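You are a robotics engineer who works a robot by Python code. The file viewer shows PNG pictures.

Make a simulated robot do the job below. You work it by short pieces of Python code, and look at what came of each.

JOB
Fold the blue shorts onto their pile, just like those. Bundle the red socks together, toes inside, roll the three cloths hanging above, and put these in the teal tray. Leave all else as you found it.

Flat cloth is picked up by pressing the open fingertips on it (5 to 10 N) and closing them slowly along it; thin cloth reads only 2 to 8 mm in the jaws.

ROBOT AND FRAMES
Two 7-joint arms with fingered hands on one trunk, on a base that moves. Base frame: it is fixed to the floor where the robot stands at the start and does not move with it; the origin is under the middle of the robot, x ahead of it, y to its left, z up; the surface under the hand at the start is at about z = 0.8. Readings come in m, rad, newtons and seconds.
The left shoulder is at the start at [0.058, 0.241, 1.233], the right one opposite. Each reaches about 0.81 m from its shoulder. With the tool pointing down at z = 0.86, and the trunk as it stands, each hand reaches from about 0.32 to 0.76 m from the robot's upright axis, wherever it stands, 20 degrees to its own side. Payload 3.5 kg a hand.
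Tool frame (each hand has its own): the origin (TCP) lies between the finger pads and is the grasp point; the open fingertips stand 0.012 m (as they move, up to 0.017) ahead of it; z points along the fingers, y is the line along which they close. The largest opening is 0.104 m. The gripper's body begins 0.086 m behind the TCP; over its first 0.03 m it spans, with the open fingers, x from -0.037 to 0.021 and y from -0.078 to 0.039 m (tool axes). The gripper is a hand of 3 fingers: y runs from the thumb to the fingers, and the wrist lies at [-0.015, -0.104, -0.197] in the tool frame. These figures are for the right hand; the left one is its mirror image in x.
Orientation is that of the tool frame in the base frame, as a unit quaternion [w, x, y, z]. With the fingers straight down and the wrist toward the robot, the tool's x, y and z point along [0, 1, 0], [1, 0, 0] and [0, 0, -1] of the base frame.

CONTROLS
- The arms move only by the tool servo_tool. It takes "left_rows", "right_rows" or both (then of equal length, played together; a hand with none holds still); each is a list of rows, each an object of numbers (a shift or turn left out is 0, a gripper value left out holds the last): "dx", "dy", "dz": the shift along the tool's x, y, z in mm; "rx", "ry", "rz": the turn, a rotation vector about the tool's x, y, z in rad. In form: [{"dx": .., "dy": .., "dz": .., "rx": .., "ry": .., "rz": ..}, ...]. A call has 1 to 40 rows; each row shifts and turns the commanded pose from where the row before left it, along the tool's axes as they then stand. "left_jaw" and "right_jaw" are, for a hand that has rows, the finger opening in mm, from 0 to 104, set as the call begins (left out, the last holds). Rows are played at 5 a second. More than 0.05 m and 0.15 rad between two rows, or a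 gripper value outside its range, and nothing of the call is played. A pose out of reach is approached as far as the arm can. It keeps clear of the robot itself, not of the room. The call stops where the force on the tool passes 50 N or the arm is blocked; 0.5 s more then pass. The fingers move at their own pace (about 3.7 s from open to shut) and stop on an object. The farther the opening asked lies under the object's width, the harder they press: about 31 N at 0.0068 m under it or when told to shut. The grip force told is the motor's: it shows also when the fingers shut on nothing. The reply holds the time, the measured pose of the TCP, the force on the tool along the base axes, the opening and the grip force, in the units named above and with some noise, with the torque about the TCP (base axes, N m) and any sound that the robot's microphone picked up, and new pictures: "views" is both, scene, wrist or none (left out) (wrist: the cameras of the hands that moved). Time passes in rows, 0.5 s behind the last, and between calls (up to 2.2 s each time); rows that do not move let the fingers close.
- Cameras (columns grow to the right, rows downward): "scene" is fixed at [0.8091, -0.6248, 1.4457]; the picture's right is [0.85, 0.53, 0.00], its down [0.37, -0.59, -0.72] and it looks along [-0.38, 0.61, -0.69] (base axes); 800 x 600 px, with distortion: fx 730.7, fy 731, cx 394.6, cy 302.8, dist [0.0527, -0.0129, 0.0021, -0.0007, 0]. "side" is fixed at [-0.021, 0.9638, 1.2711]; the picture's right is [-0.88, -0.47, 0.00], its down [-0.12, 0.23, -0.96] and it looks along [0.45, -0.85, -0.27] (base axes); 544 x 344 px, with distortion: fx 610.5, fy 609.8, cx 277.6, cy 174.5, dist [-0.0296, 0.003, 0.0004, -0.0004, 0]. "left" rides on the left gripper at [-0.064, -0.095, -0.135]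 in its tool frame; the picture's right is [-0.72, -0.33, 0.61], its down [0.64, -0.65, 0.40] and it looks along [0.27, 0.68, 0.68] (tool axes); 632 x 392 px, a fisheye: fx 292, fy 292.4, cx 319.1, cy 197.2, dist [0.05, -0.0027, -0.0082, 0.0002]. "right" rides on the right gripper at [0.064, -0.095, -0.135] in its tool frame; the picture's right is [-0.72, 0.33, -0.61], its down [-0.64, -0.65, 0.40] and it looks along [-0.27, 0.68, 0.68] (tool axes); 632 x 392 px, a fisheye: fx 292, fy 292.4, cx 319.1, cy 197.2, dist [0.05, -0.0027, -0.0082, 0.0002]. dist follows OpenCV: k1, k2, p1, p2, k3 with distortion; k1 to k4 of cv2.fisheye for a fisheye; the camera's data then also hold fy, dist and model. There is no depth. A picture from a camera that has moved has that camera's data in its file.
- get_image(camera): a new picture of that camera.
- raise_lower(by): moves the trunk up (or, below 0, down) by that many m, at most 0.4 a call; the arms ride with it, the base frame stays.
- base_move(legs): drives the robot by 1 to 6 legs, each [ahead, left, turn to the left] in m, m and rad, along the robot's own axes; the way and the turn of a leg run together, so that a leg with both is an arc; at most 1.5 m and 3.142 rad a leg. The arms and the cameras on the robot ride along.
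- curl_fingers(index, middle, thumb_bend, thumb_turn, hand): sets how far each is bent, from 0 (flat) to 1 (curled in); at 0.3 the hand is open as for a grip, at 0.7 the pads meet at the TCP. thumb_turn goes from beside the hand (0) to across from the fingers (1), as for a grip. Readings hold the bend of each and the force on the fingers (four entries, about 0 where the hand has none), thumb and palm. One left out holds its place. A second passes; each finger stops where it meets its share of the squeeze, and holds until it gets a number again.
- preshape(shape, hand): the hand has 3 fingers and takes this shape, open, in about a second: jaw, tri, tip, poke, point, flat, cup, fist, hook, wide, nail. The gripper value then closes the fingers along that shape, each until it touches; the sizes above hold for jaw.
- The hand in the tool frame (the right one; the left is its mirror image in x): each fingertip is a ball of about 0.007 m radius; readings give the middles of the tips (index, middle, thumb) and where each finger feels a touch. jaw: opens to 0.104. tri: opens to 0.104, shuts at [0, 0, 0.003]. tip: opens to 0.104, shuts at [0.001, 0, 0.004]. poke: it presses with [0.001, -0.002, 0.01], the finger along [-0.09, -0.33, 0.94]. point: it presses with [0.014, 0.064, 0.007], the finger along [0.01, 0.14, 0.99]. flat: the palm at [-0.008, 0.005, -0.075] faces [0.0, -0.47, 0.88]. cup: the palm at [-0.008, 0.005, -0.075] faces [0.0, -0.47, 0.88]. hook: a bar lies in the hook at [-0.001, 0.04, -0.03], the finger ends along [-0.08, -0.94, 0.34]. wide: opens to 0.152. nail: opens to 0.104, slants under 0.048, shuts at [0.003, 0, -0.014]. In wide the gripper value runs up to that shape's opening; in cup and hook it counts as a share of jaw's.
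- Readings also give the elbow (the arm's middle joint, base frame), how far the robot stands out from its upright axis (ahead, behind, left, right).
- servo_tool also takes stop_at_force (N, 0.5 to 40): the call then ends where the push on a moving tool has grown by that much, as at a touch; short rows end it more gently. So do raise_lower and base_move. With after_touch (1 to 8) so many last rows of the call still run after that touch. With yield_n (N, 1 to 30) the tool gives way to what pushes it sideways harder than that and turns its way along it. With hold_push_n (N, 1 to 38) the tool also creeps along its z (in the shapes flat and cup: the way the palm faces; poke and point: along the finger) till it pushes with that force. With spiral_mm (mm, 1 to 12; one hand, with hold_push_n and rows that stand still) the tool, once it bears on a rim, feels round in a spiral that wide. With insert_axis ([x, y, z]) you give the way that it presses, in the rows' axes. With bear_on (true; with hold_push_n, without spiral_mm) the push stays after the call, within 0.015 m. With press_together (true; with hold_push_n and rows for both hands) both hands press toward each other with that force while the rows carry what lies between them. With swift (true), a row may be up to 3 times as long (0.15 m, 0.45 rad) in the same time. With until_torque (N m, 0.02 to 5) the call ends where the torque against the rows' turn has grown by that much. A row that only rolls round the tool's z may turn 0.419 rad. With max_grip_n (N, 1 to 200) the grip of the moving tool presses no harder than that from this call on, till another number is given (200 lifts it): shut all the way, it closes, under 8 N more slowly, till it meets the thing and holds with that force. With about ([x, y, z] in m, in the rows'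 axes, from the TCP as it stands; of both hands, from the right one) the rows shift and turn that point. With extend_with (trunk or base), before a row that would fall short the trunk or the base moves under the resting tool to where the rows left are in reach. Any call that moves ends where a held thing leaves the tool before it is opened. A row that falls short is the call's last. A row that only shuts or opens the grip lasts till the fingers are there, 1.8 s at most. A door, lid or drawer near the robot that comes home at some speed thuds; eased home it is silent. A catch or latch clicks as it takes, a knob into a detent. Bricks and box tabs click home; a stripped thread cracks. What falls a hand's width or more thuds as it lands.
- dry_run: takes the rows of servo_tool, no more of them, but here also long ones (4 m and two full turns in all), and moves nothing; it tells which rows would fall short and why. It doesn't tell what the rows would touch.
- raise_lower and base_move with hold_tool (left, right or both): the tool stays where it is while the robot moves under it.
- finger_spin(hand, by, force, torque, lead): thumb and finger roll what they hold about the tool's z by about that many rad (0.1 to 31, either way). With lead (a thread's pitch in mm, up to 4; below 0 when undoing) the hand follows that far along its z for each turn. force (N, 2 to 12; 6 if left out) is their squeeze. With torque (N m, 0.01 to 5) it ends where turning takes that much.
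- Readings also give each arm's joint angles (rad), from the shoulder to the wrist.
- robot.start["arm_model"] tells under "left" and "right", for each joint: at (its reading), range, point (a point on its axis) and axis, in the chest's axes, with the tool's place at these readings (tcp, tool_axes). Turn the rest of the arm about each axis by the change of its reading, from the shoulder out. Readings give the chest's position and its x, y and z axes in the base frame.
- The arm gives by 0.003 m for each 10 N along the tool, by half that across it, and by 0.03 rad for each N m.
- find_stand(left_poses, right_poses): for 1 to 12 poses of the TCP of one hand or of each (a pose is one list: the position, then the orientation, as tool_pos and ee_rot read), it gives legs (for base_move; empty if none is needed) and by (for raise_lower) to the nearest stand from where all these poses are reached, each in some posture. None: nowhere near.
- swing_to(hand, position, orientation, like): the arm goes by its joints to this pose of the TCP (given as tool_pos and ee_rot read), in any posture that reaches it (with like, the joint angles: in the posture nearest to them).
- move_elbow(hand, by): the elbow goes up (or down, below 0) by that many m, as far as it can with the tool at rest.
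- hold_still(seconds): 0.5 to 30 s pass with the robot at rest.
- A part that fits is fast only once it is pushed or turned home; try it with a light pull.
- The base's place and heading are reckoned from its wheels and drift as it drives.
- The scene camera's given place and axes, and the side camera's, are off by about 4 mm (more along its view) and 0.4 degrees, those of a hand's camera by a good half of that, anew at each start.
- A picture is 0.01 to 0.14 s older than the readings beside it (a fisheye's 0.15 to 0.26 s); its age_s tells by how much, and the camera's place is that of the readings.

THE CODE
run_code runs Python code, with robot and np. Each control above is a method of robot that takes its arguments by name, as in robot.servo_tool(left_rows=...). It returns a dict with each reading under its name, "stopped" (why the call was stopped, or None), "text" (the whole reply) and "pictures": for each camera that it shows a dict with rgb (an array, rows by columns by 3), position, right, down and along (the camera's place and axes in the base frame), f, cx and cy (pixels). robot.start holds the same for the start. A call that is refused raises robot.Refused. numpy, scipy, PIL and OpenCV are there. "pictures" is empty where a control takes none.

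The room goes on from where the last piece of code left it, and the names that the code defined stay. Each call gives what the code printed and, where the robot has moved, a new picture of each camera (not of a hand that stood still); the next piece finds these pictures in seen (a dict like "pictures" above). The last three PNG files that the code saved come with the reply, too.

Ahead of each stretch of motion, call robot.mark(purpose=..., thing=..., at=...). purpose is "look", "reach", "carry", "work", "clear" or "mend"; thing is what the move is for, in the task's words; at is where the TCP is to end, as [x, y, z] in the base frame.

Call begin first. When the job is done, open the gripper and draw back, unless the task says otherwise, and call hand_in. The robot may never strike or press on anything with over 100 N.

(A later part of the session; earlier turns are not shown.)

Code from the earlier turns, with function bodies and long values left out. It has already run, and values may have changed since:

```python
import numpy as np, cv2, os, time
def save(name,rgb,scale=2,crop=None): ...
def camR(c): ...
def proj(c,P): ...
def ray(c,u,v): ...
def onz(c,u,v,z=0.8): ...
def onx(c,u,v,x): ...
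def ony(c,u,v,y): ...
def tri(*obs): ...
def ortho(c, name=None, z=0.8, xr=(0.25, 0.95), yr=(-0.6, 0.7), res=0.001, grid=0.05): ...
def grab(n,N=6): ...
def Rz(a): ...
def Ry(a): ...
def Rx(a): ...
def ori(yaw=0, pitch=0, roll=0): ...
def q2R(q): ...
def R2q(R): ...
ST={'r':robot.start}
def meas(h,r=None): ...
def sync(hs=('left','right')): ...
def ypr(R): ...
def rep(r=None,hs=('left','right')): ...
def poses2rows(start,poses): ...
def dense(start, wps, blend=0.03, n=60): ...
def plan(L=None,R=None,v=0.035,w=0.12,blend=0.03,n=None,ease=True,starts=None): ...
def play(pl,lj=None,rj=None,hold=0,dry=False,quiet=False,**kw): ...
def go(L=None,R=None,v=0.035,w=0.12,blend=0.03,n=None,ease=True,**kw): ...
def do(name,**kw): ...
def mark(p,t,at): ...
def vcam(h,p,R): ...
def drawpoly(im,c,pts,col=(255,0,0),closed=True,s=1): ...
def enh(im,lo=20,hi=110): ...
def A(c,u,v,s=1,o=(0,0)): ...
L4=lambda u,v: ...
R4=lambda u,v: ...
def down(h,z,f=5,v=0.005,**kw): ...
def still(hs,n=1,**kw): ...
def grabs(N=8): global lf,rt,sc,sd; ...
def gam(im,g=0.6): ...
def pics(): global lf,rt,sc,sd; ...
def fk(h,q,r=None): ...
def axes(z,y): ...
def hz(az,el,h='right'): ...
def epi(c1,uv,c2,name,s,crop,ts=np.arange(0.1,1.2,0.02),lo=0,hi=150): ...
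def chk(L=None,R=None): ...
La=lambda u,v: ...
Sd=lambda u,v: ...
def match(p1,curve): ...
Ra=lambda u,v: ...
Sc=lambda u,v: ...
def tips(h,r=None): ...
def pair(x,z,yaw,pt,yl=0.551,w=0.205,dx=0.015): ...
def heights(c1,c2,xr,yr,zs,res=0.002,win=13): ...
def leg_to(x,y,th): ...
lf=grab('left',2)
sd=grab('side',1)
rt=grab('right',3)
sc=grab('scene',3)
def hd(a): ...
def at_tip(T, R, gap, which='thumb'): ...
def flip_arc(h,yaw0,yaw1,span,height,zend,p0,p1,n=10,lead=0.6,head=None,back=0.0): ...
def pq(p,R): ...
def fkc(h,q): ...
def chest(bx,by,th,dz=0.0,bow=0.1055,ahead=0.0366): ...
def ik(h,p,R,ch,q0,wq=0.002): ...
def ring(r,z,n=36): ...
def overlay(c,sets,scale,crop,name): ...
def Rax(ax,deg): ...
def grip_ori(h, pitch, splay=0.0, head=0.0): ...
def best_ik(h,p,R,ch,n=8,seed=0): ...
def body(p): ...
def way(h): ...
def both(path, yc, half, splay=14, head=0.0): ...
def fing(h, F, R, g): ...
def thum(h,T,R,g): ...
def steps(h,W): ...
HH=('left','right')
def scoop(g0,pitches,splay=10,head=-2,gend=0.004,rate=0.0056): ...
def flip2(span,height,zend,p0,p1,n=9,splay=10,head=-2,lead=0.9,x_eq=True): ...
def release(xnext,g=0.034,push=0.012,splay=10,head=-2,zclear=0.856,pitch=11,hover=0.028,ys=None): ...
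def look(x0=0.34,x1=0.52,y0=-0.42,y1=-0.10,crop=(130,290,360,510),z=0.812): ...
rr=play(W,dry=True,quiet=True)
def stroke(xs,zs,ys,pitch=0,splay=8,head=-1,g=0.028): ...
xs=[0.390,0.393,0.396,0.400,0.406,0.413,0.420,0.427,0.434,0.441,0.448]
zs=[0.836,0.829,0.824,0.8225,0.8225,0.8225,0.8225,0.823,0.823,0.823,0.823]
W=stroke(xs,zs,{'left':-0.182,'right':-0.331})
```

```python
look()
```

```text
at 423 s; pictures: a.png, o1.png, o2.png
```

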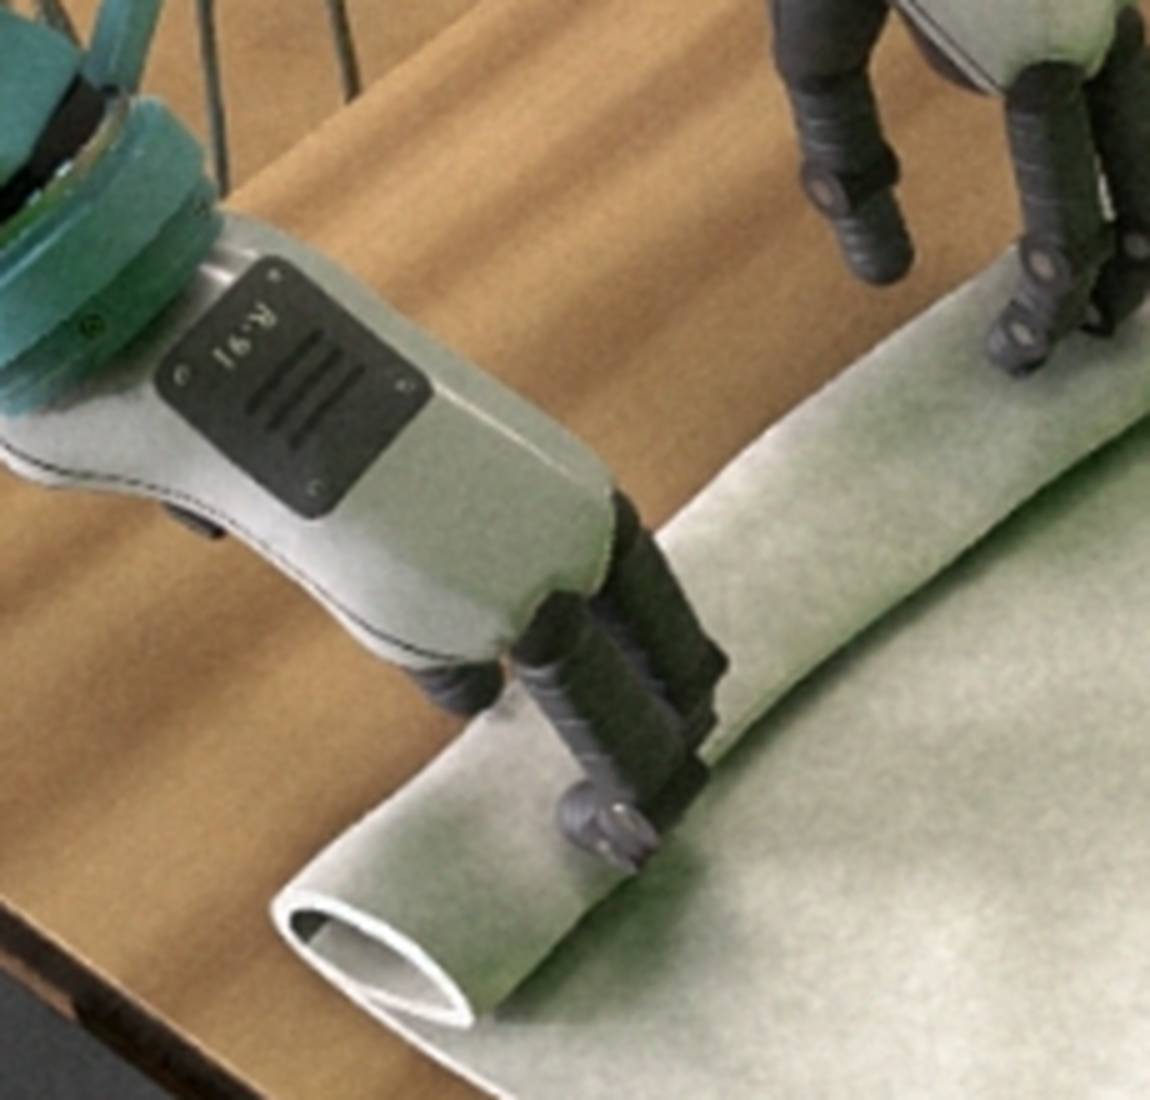

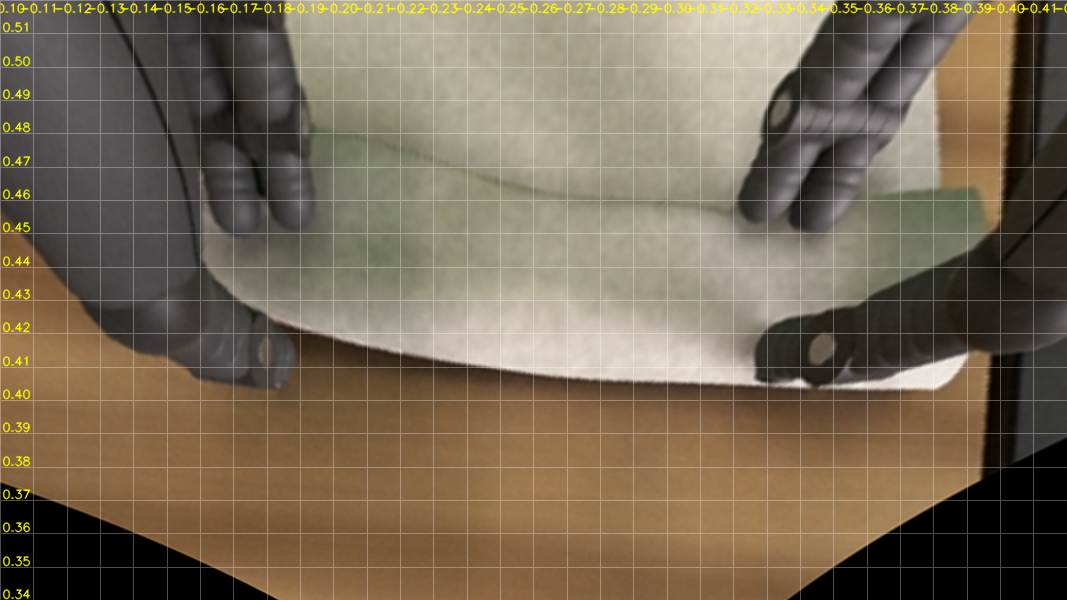

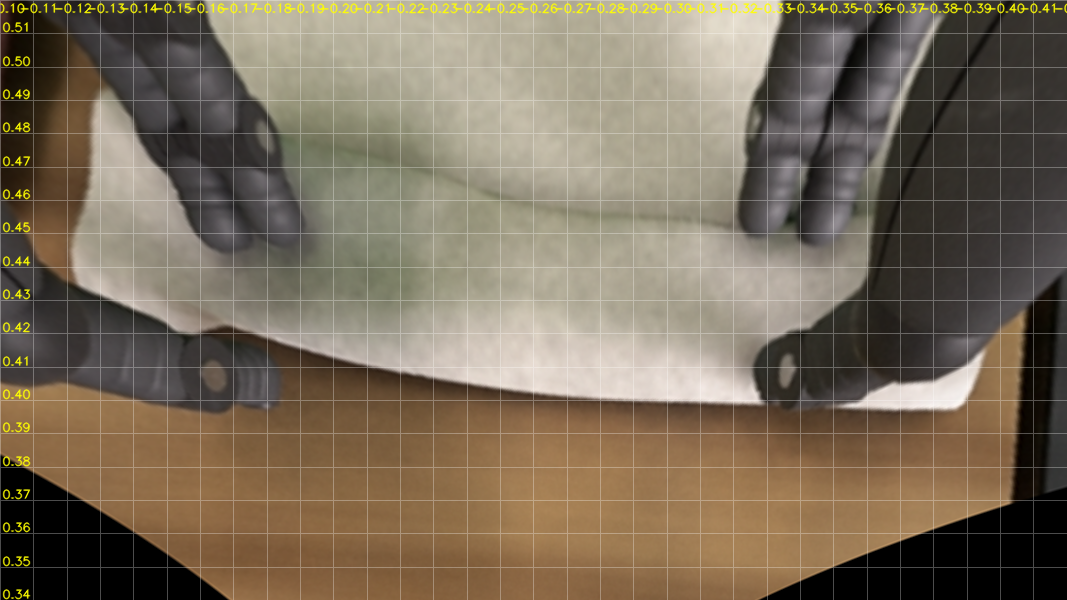

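```python
save('a.png',sc['rgb'],2)
save('b.png',sd['rgb'],2)
ortho(sc,'o1.png',z=0.803,xr=(0.30,0.70),yr=(-0.45,0.05),res=0.0005,grid=0.02)
print(robot.start.keys())
print(ST['r']['text'])
```

```text
dict_keys(['stopped', 'text', 'time_s', 'left_tool_pos', 'left_ee_rot', 'left_ft_force', 'left_moment', 'left_finger_gap', 'left_finger_force', 'left_shape', 'left_bend', 'left_finger forces', 'left_fingertips', 'left_joint angles', 'left_elbow', 'right_tool_pos', 'right_ee_rot', 'right_ft_force', 'right_moment', 'right_finger_gap', 'right_finger_force', 'right_shape', 'right_bend', 'right_finger forces', 'right_fingertips', 'right_joint angles', 'right_elbow', 'trunk travel left (down, up)', 'robot x, y, heading', 'stands out', 'chest position', 'chest axes', 'pictures', 'arm_model'])
time_s: 422.7
left_tool_pos: [0.4273, -0.1828, 0.8267]
left_ee_rot: [0.048, 0.712, 0.699, -0.049]
left_ft_force: [0.1, -0.5, 0.7]
left_moment: [0.07, 0.07, 0.06]
left_finger_gap: 0.027
left_finger_force: 0.1
left_shape: jaw
left_bend: [0.59, 0.6, 0.6, 1.0]
left_finger forces: [0.0, 0.1, 0.0, 0.0, 0.0, 0.0]
left_fingertips: [[-0.0058, 0.0213, 0.004], [0.0114, 0.0206, 0.0043], [-0.0003, -0.0222, 0.0028]]
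left_joint angles: [0.998, 0.326, -1.26, 1.801, 0.305, -1.48, 1.391]
left_elbow: [0.252, 0.13, 0.99]
right_tool_pos: [0.4267, -0.3284, 0.8279]
right_ee_rot: [-0.049, 0.711, 0.7, 0.05]
right_ft_force: [-0.5, -0.1, 0.2]
right_moment: [0.02, -0.07, -0.02]
right_finger_gap: 0.03
right_finger_force: 0.1
right_shape: jaw
right_bend: [0.59, 0.6, 0.59, 1.0]
right_finger forces: [0.0, 0.0, 0.0, 0.1, 0.0, 0.0]
right_fingertips: [[0.0066, 0.021, 0.0037], [-0.0104, 0.0214, 0.004], [0.0, -0.0229, 0.0034]]
right_joint angles: [0.623, 0.492, -0.698, 1.929, 0.363, -1.368, 0.785]
right_elbow: [0.113, -0.539, 0.944]
left joints allow a turn about the tool's z of: [2.793, -2.269]
right joints allow a turn about the tool's z of: [1.047, -3.491]
trunk travel left (down, up): [-0.275, 0.479]
robot x, y, heading: [-0.0721, -0.1589, -0.087]
stands out: [0.57, 0.24, 0.37, 0.44]
chest position: [-0.0205, -0.1595, 1.1811]
chest axes: [[0.9854, -0.0836, -0.1481], [0.0845, 0.9964, 0.0], [0.1475, -0.0125, 0.989]]
at 423 s; pictures: a.png, b.png, o1.png
```

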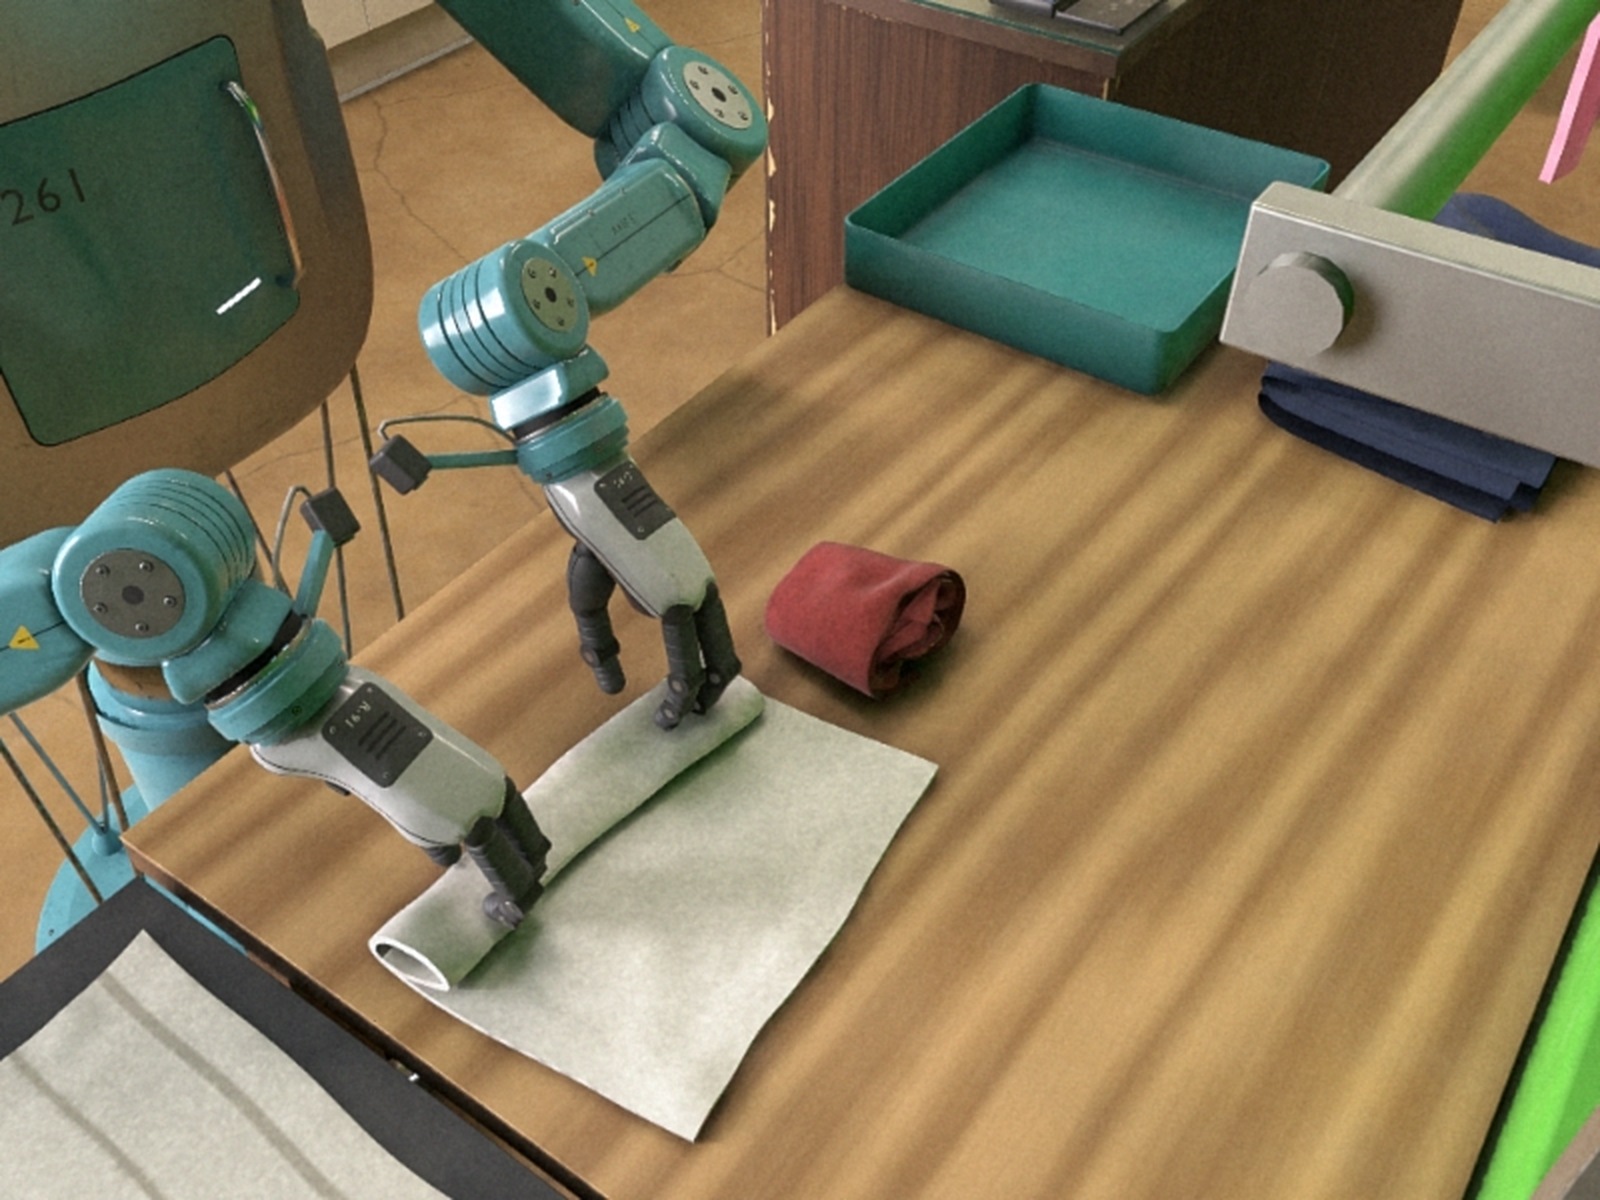

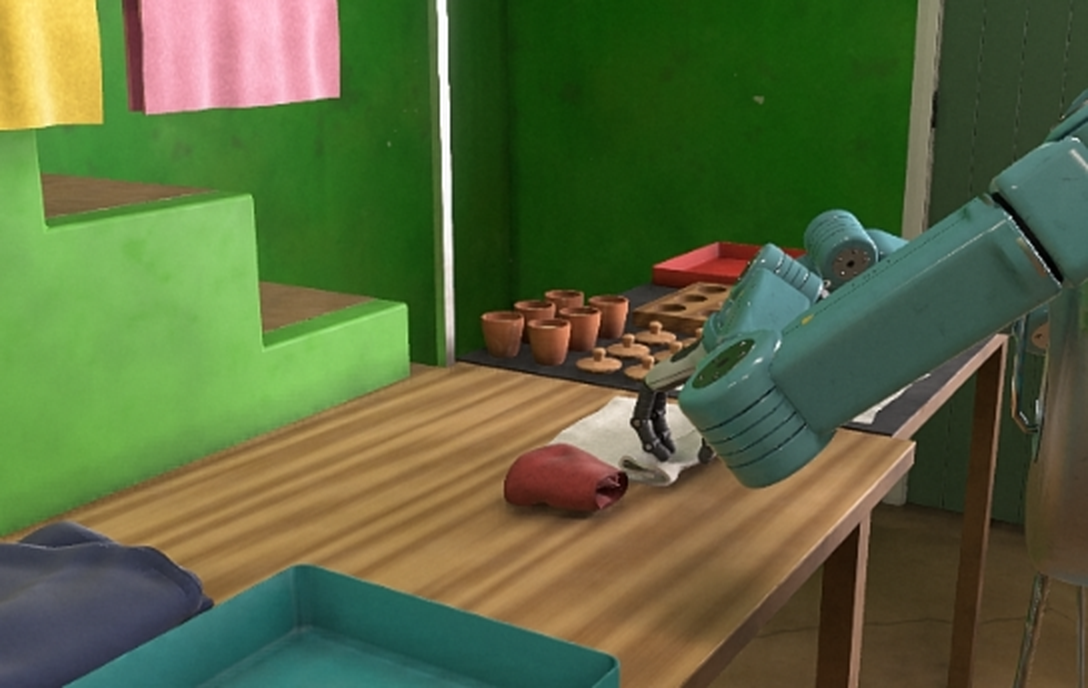

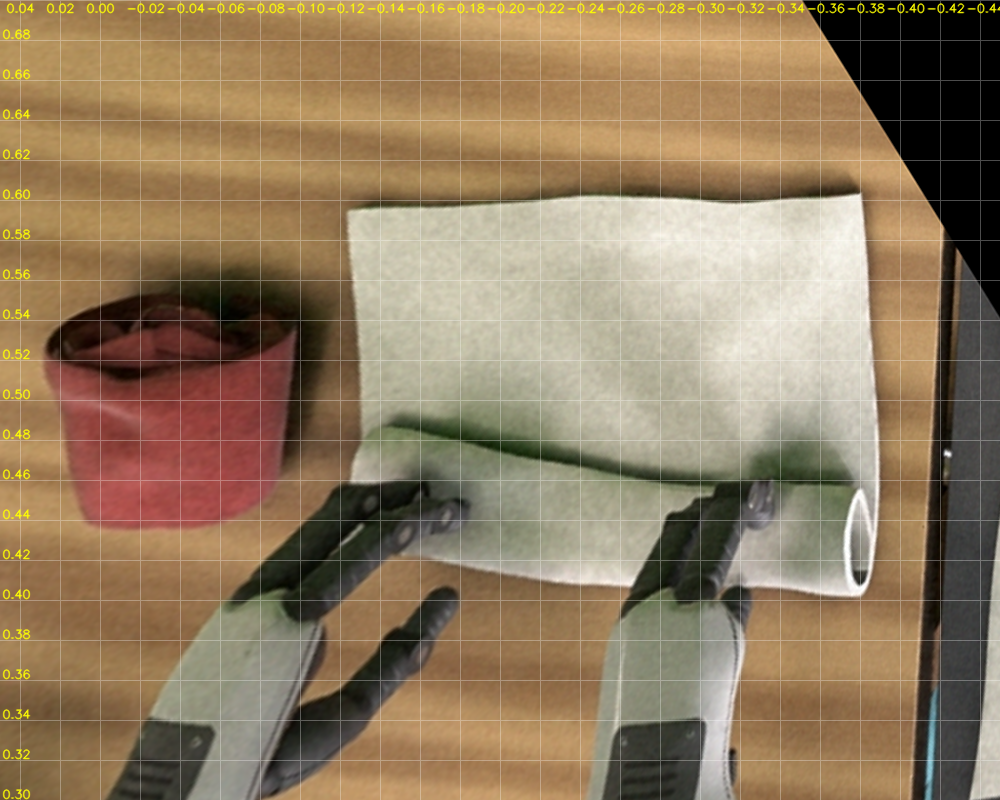

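```python
save('a.png',sd['rgb'],12,(295,205,365,255))
save('b.png',sc['rgb'],12,(175,450,255,520))
save('c.png',rt['rgb'],2)
```

```text
at 423 s; pictures: a.png, b.png, c.png
```

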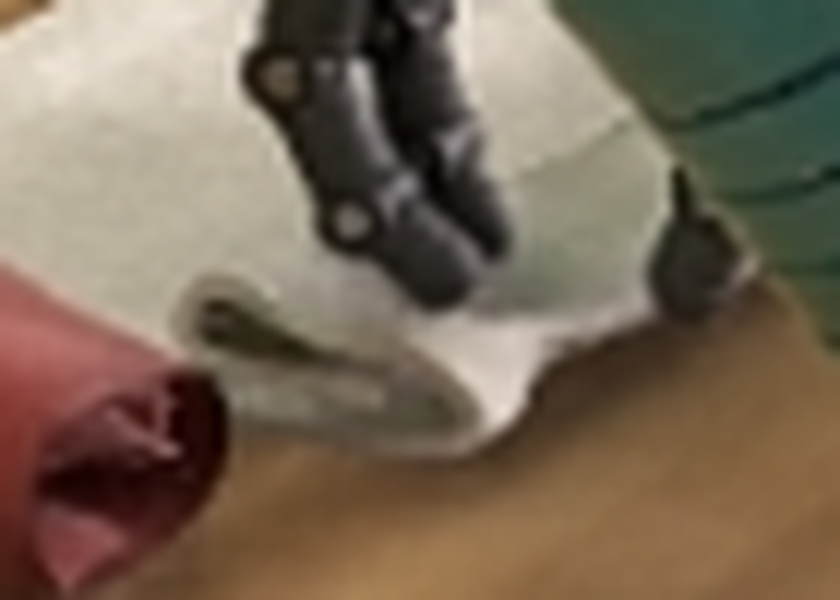

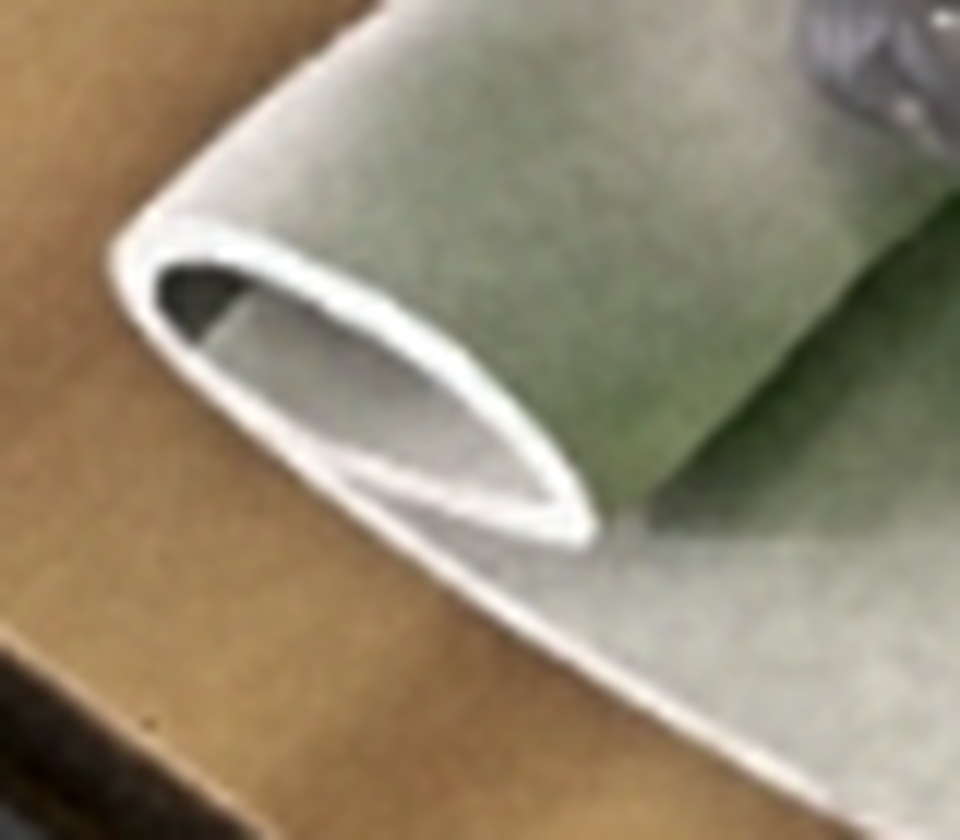

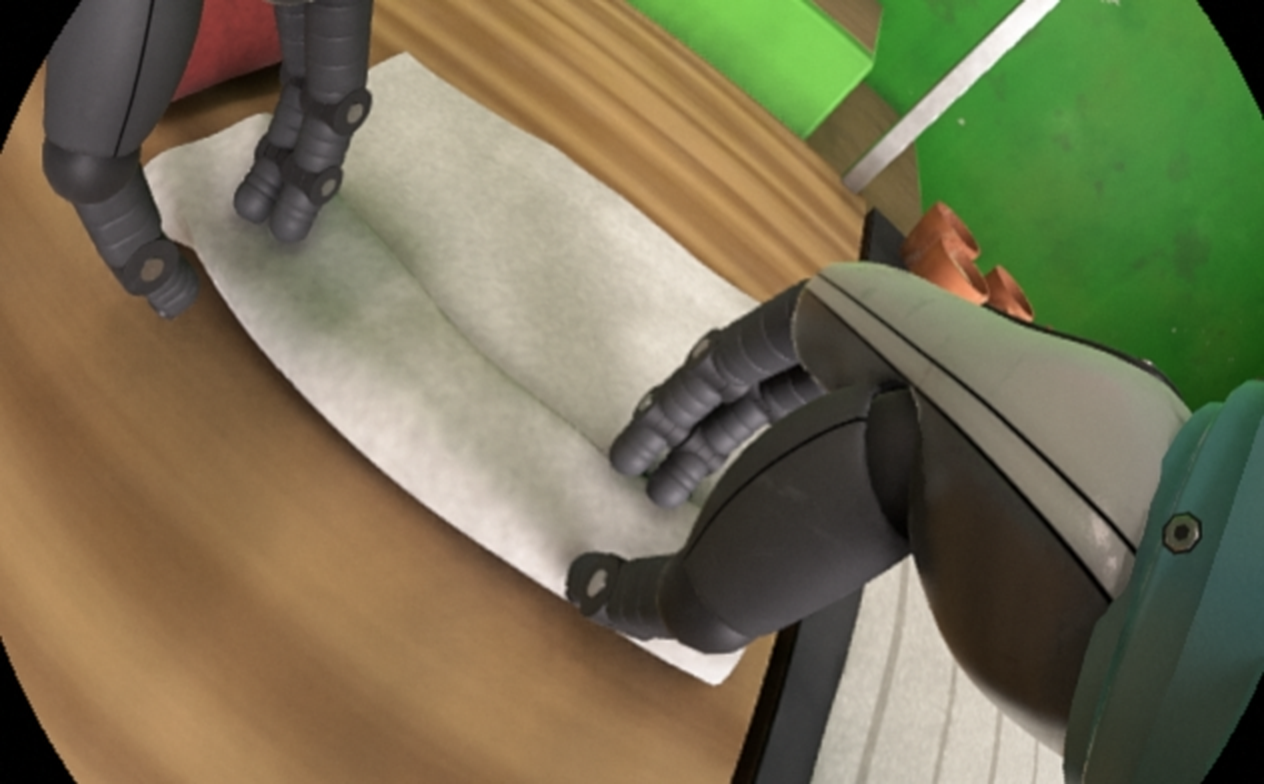

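```python
sync()
g=0.030
TL=np.array([0.406,-0.184,0.8105]); TR=np.array([0.385,-0.327,0.8105])
tl=tips('left')[2]; tr=tips('right')[2]
print(tl,tr)
Lw=[thum('left',[0.405,-0.184,0.826],grip_ori('left',4,9,-1.5),g),thum('left',[0.4055,-0.184,0.822],grip_ori('left',9,10,-2),g),thum('left',TL,grip_ori('left',10,10,-2),g)]
Rw=[thum('right',[0.400,-0.327,0.838],grip_ori('right',4,9,-1.5),g),thum('right',[0.385,-0.327,0.832],grip_ori('right',9,10,-2),g),thum('right',TR,grip_ori('right',10,10,-2),g)]
pl=plan(L=Lw,R=Rw,v=0.012,blend=0.008)
rr=play(pl,dry=True)
if 'every row' in rr['text']:
    mark('reach','white cloth',pl['right'][-1][0])
    play(pl,lj=30,rj=30)
    print(tips('left'),tips('right'))
    look()
```

```text
[ 0.4051 -0.1831  0.824 ] [ 0.4038 -0.3276  0.8245]
dry 5 every row is in reach
left fingertips at the last pose, as now bent (base frame): [[0.449, -0.193, 0.818], [0.45, -0.176, 0.815], [0.407, -0.185, 0.81]]
right fingertips at the last pose, as now bent (base frame): [[0.429, -0.323, 0.818], [0.428, -0.34, 0.815], [0.386, -0.327, 0.811]]
t 424.1 stopped: None
  left [ 0.428  -0.185   0.8185] ypr [-3.9 10.2 -9.8] err [-0.1 -0.7  1.1] F [-0.5, -0.3, 2.8] gap 0.0292 grip 0.1 ff [0.1, 0.0, 0.0, 0.0, 0.1, 0.1] q [ 0.93  0.37 -1.32  1.86  0.06 -1.39  1.47]
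  right [ 0.4071 -0.3287  0.8184] ypr [-0.2  9.9  9.6] err [-0.  -0.4  1. ] F [-0.1, -0.3, 2.7] gap 0.0314 grip 0.0 ff [0.0, 0.1, 0.0, 0.0, 0.0, 0.0] q [ 0.45  0.57 -0.71  2.06  0.16 -1.18  0.9 ]
   ["left joints allow a turn about the tool's z of: [1.222, -1.222]", "right joints allow a turn about the tool's z of: [1.396, -4.014]"]
[[ 0.4496 -0.1927  0.8191]
 [ 0.4496 -0.1743  0.818 ]
 [ 0.4058 -0.185   0.8112]] [[ 0.4292 -0.3228  0.82  ]
 [ 0.4298 -0.339   0.8171]
 [ 0.3848 -0.328   0.8113]]
at 424 s; pictures: scene, right, left, side, a.png, o1.png, o2.png
```

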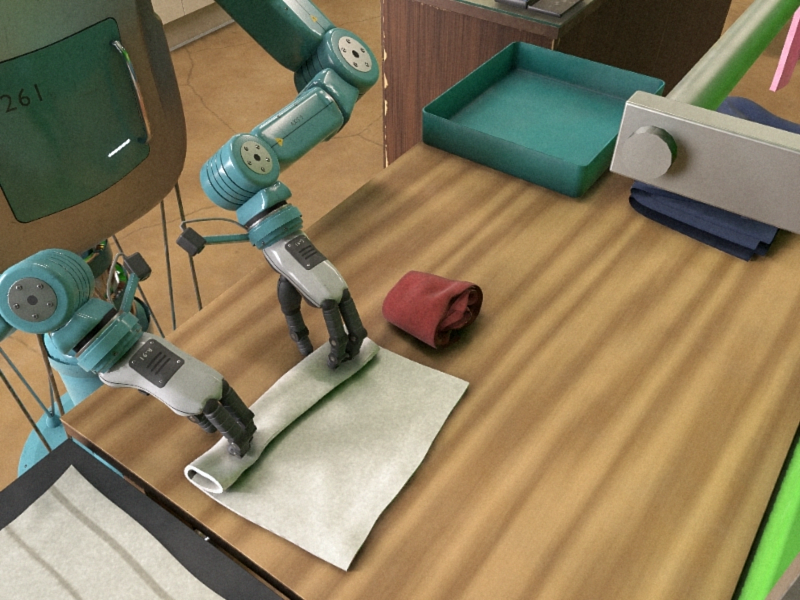

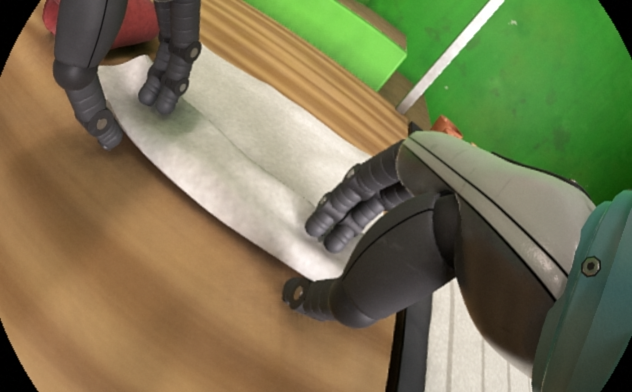

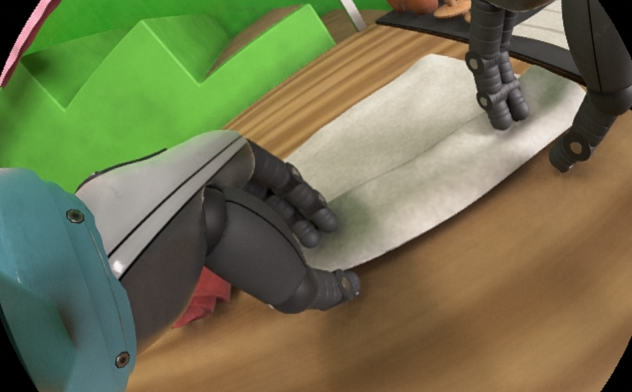

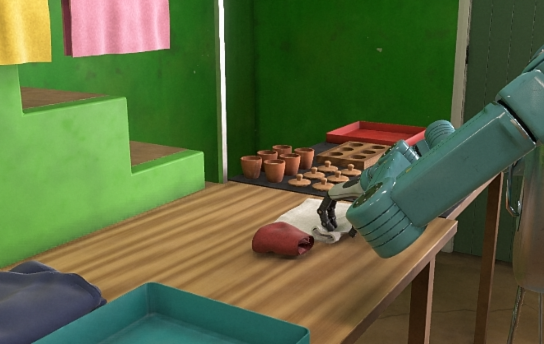

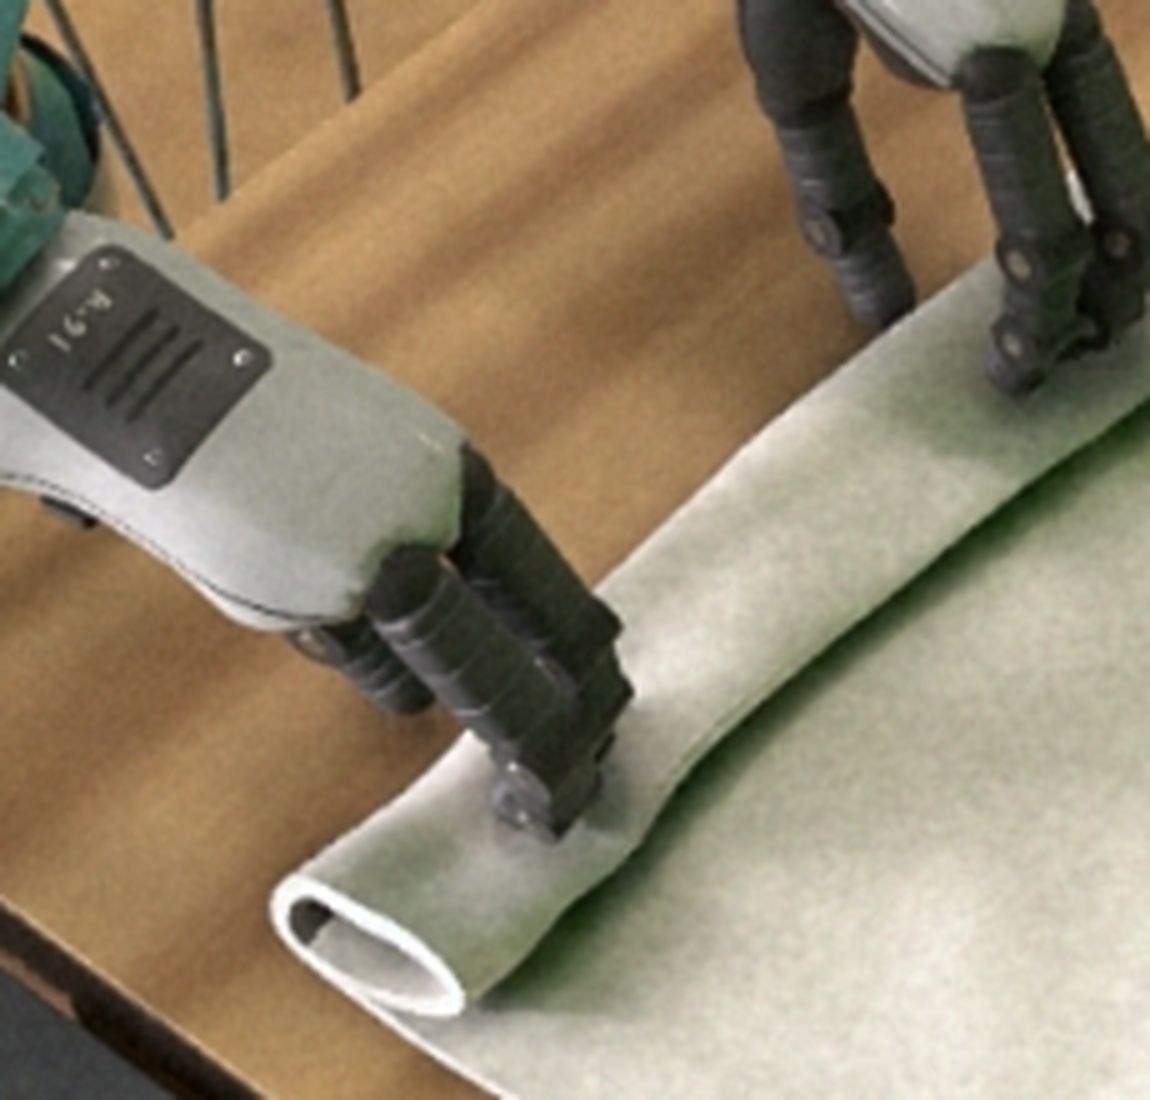

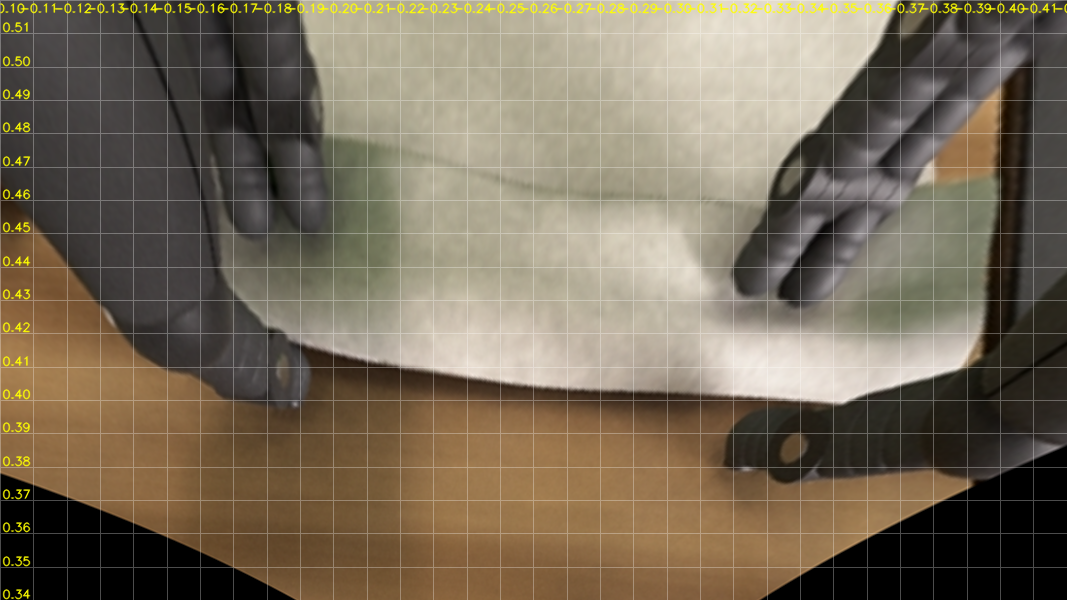

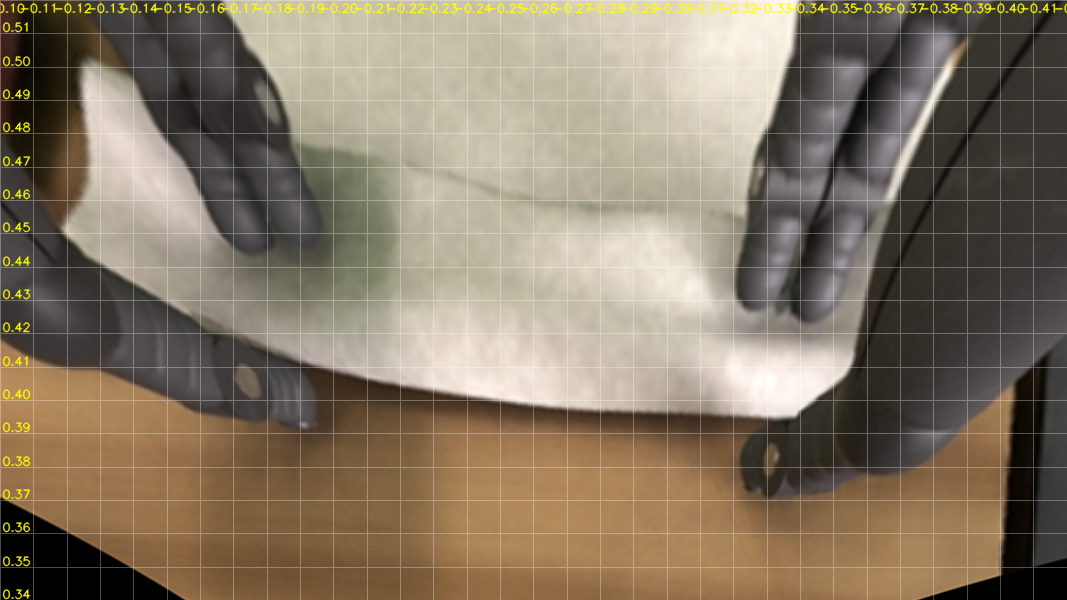

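```python
mark('work','white cloth',[0.487,-0.255,0.83])
still(HH,1,hold_push_n=4,quiet=True)
W=scoop(0.030,[12,14,14,10,3,-3,-8])
play(W,lj=0,rj=0,hold_push_n=4)
for h in HH: 
    t=tips(h); print(h,t, np.linalg.norm(t[:2].mean(0)-t[2]))
look()
save('a.png', sc['rgb'],5,(150,300,400,520))
```

```text
t 426.8 stopped: None
  left [ 0.4424 -0.1861  0.8222] ypr [-0.6 -8.2 -9.9] err [ 0.6 -0.3 -1.5] F [2.0, 0.6, 4.0] gap 0.0004 grip 15.2 ff [0.1, 0.0, 0.0, 0.1, 0.1, 0.0] q [ 1.02  0.3  -1.18  1.66  0.49 -1.42  1.28]
  right [ 0.4215 -0.3283  0.822 ] ypr [-3.4 -8.2  9.6] err [ 0.8  1.  -1. ] F [1.6, 0.3, 4.4] gap 0.0 grip 15.3 ff [0.0, 0.0, 0.0, 0.0, 0.1, 0.0] q [ 0.68  0.47 -0.69  1.85  0.49 -1.45  0.78]
   ["left joints allow a turn about the tool's z of: [2.094, -1.745]", "right joints allow a turn about the tool's z of: [0.873, -2.269]"]
left [[ 0.4466 -0.1921  0.8186]
 [ 0.449  -0.1762  0.8163]
 [ 0.4309 -0.186   0.8212]] 0.017361883538372178
right [[ 0.4235 -0.3214  0.8192]
 [ 0.425  -0.3394  0.8155]
 [ 0.4082 -0.3265  0.8203]] 0.01679836301548462
at 427 s; pictures: scene, right, left, side, o1.png, o2.png, a.png
```

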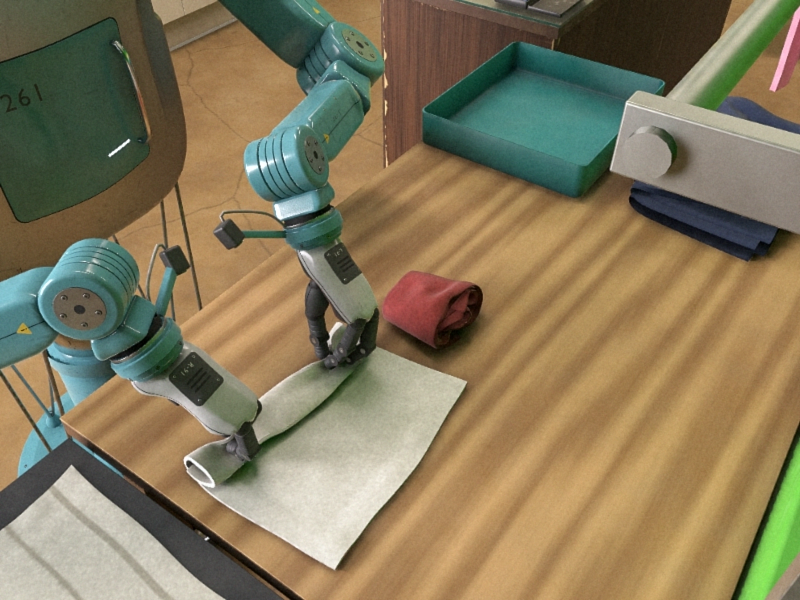

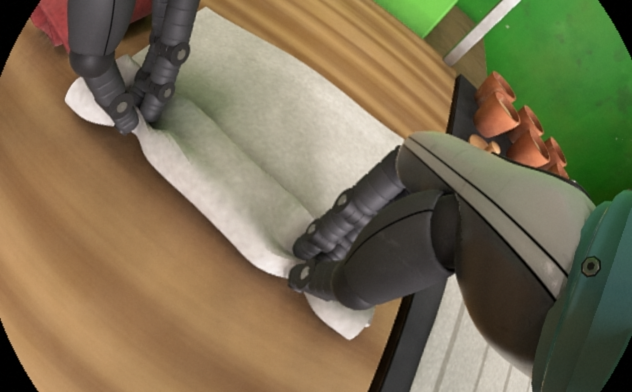

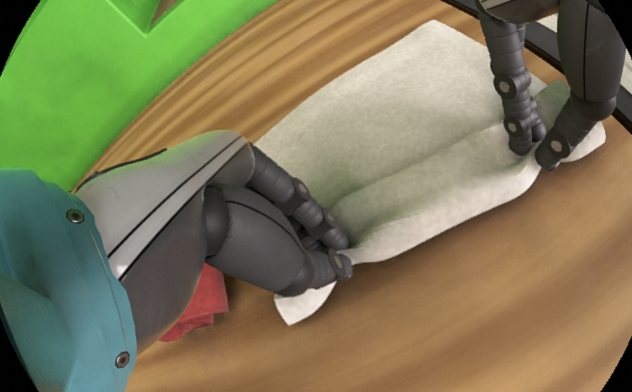

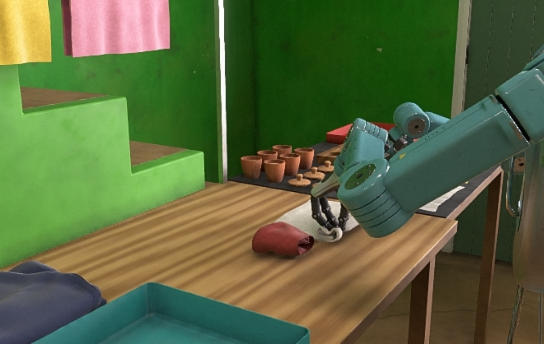

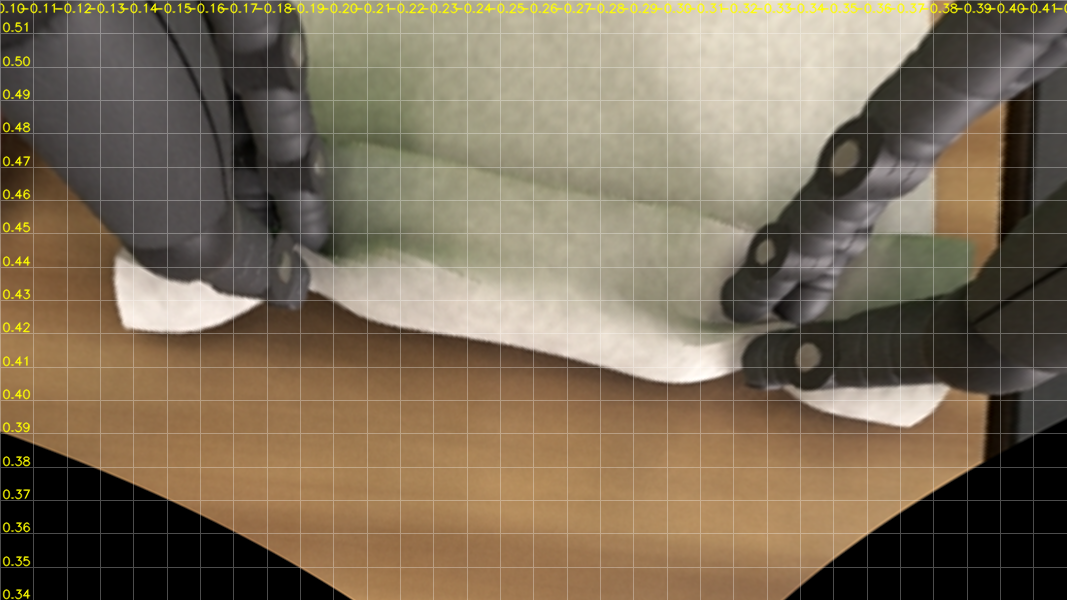

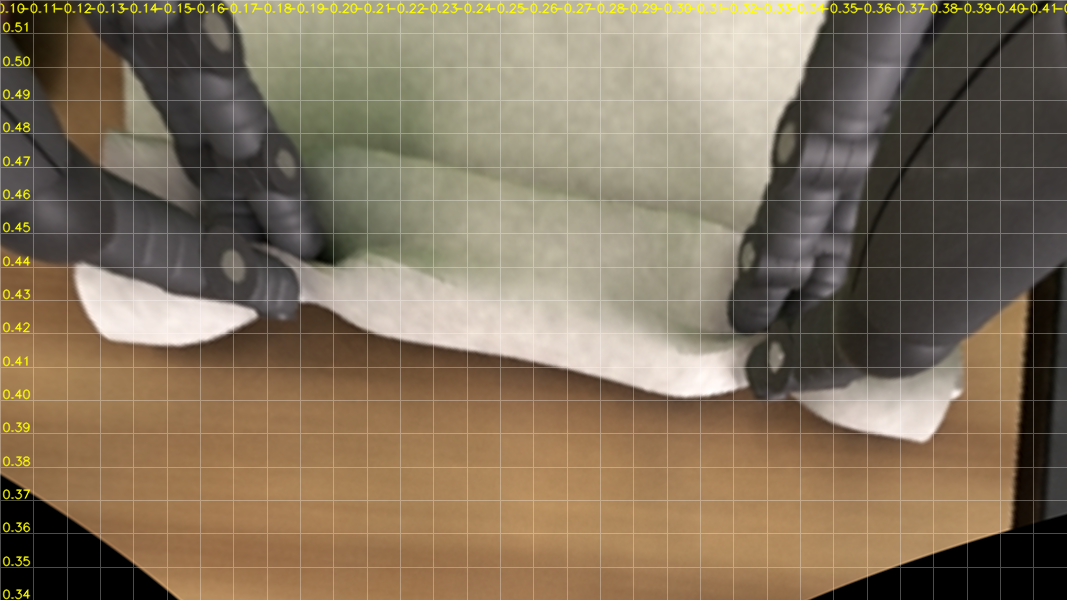

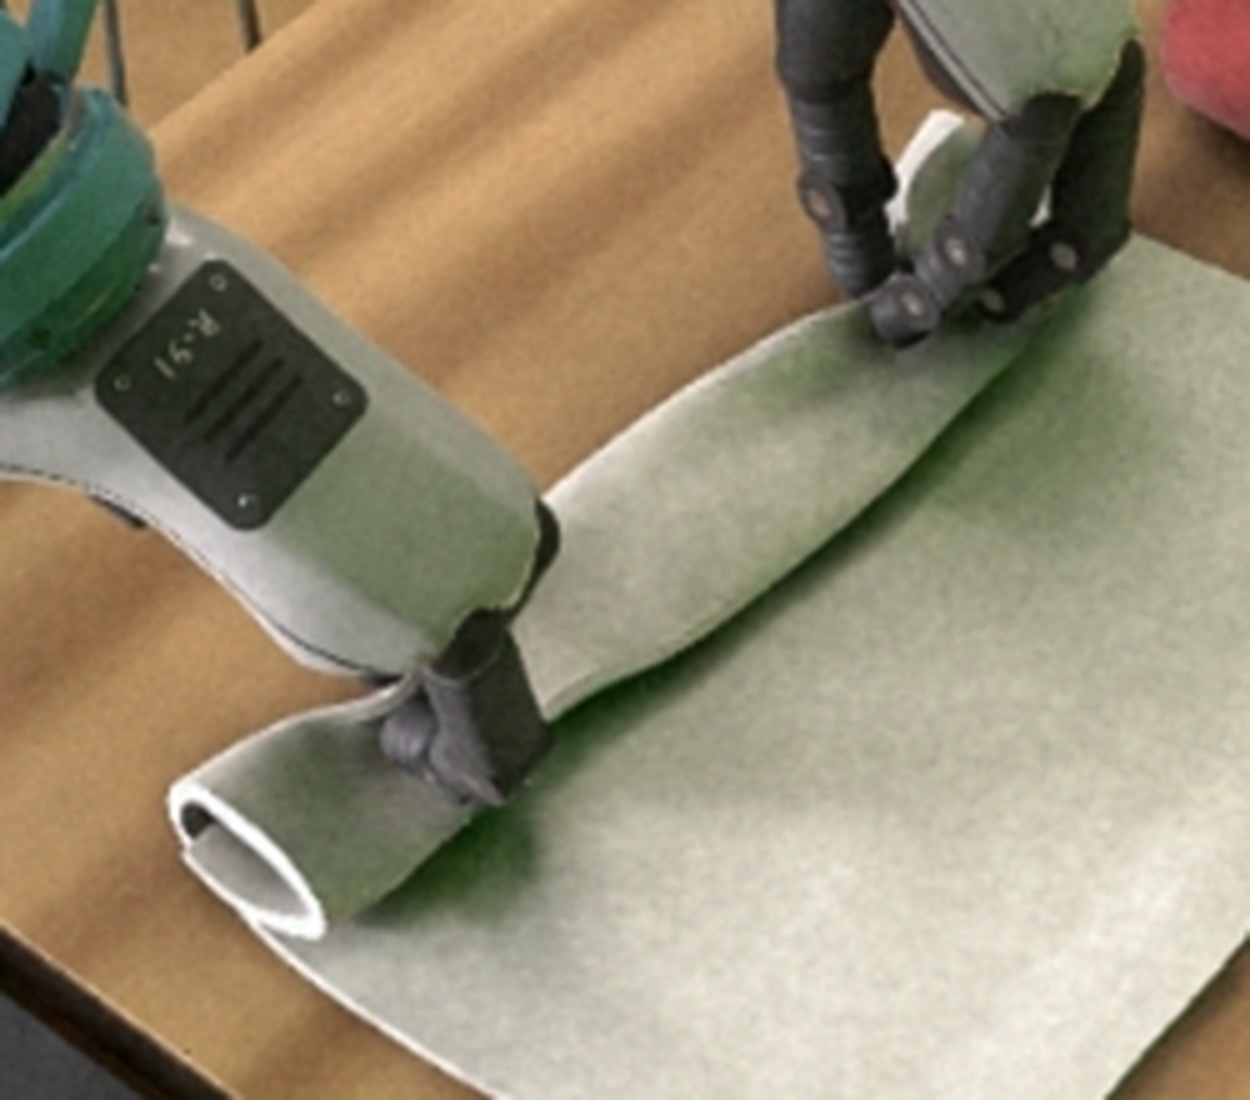

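```python
W=flip2({'left':0.047,'right':0.064},0.022,0.829,-8,-40,n=9)
rr=play(W,dry=True)
if 'every row' in rr['text']:
    play(W)
    look(0.40,0.58,crop=(150,300,400,520))
```

```text
dry 9 every row is in reach
left fingertips at the last pose, as now bent (base frame): [[0.491, -0.195, 0.822], [0.492, -0.177, 0.819], [0.479, -0.188, 0.832]]
right fingertips at the last pose, as now bent (base frame): [[0.485, -0.325, 0.823], [0.485, -0.341, 0.819], [0.473, -0.33, 0.832]]
t 429.4 stopped: None
  left [ 0.4891 -0.187   0.8281] ypr [  4.3 -40.6  -7.8] err [-0.3  0.7 -0.9] F [0.8, -0.2, 1.5] gap 0.0 grip 15.2 ff [0.0, 0.1, 0.0, 0.1, 0.0, 0.0] q [ 1.35 -0.09 -1.07  0.51  1.08 -1.45  0.67]
  right [ 0.4853 -0.3306  0.8275] ypr [ -8.4 -40.3   7.7] err [-0.2 -0.1 -1.5] F [0.6, -1.0, 0.8] gap 0.0 grip 15.1 ff [0.1, 0.0, 0.1, 0.0, 0.1, 0.0] q [ 1.22  0.1  -0.69  0.7   0.78 -1.62  0.4 ]
   ["left joints allow a turn about the tool's z of: [0.698, -0.175]", "right joints allow a turn about the tool's z of: [0.524, -0.524]"]
at 429 s; pictures: scene, right, left, side, a.png, o1.png, o2.png
```

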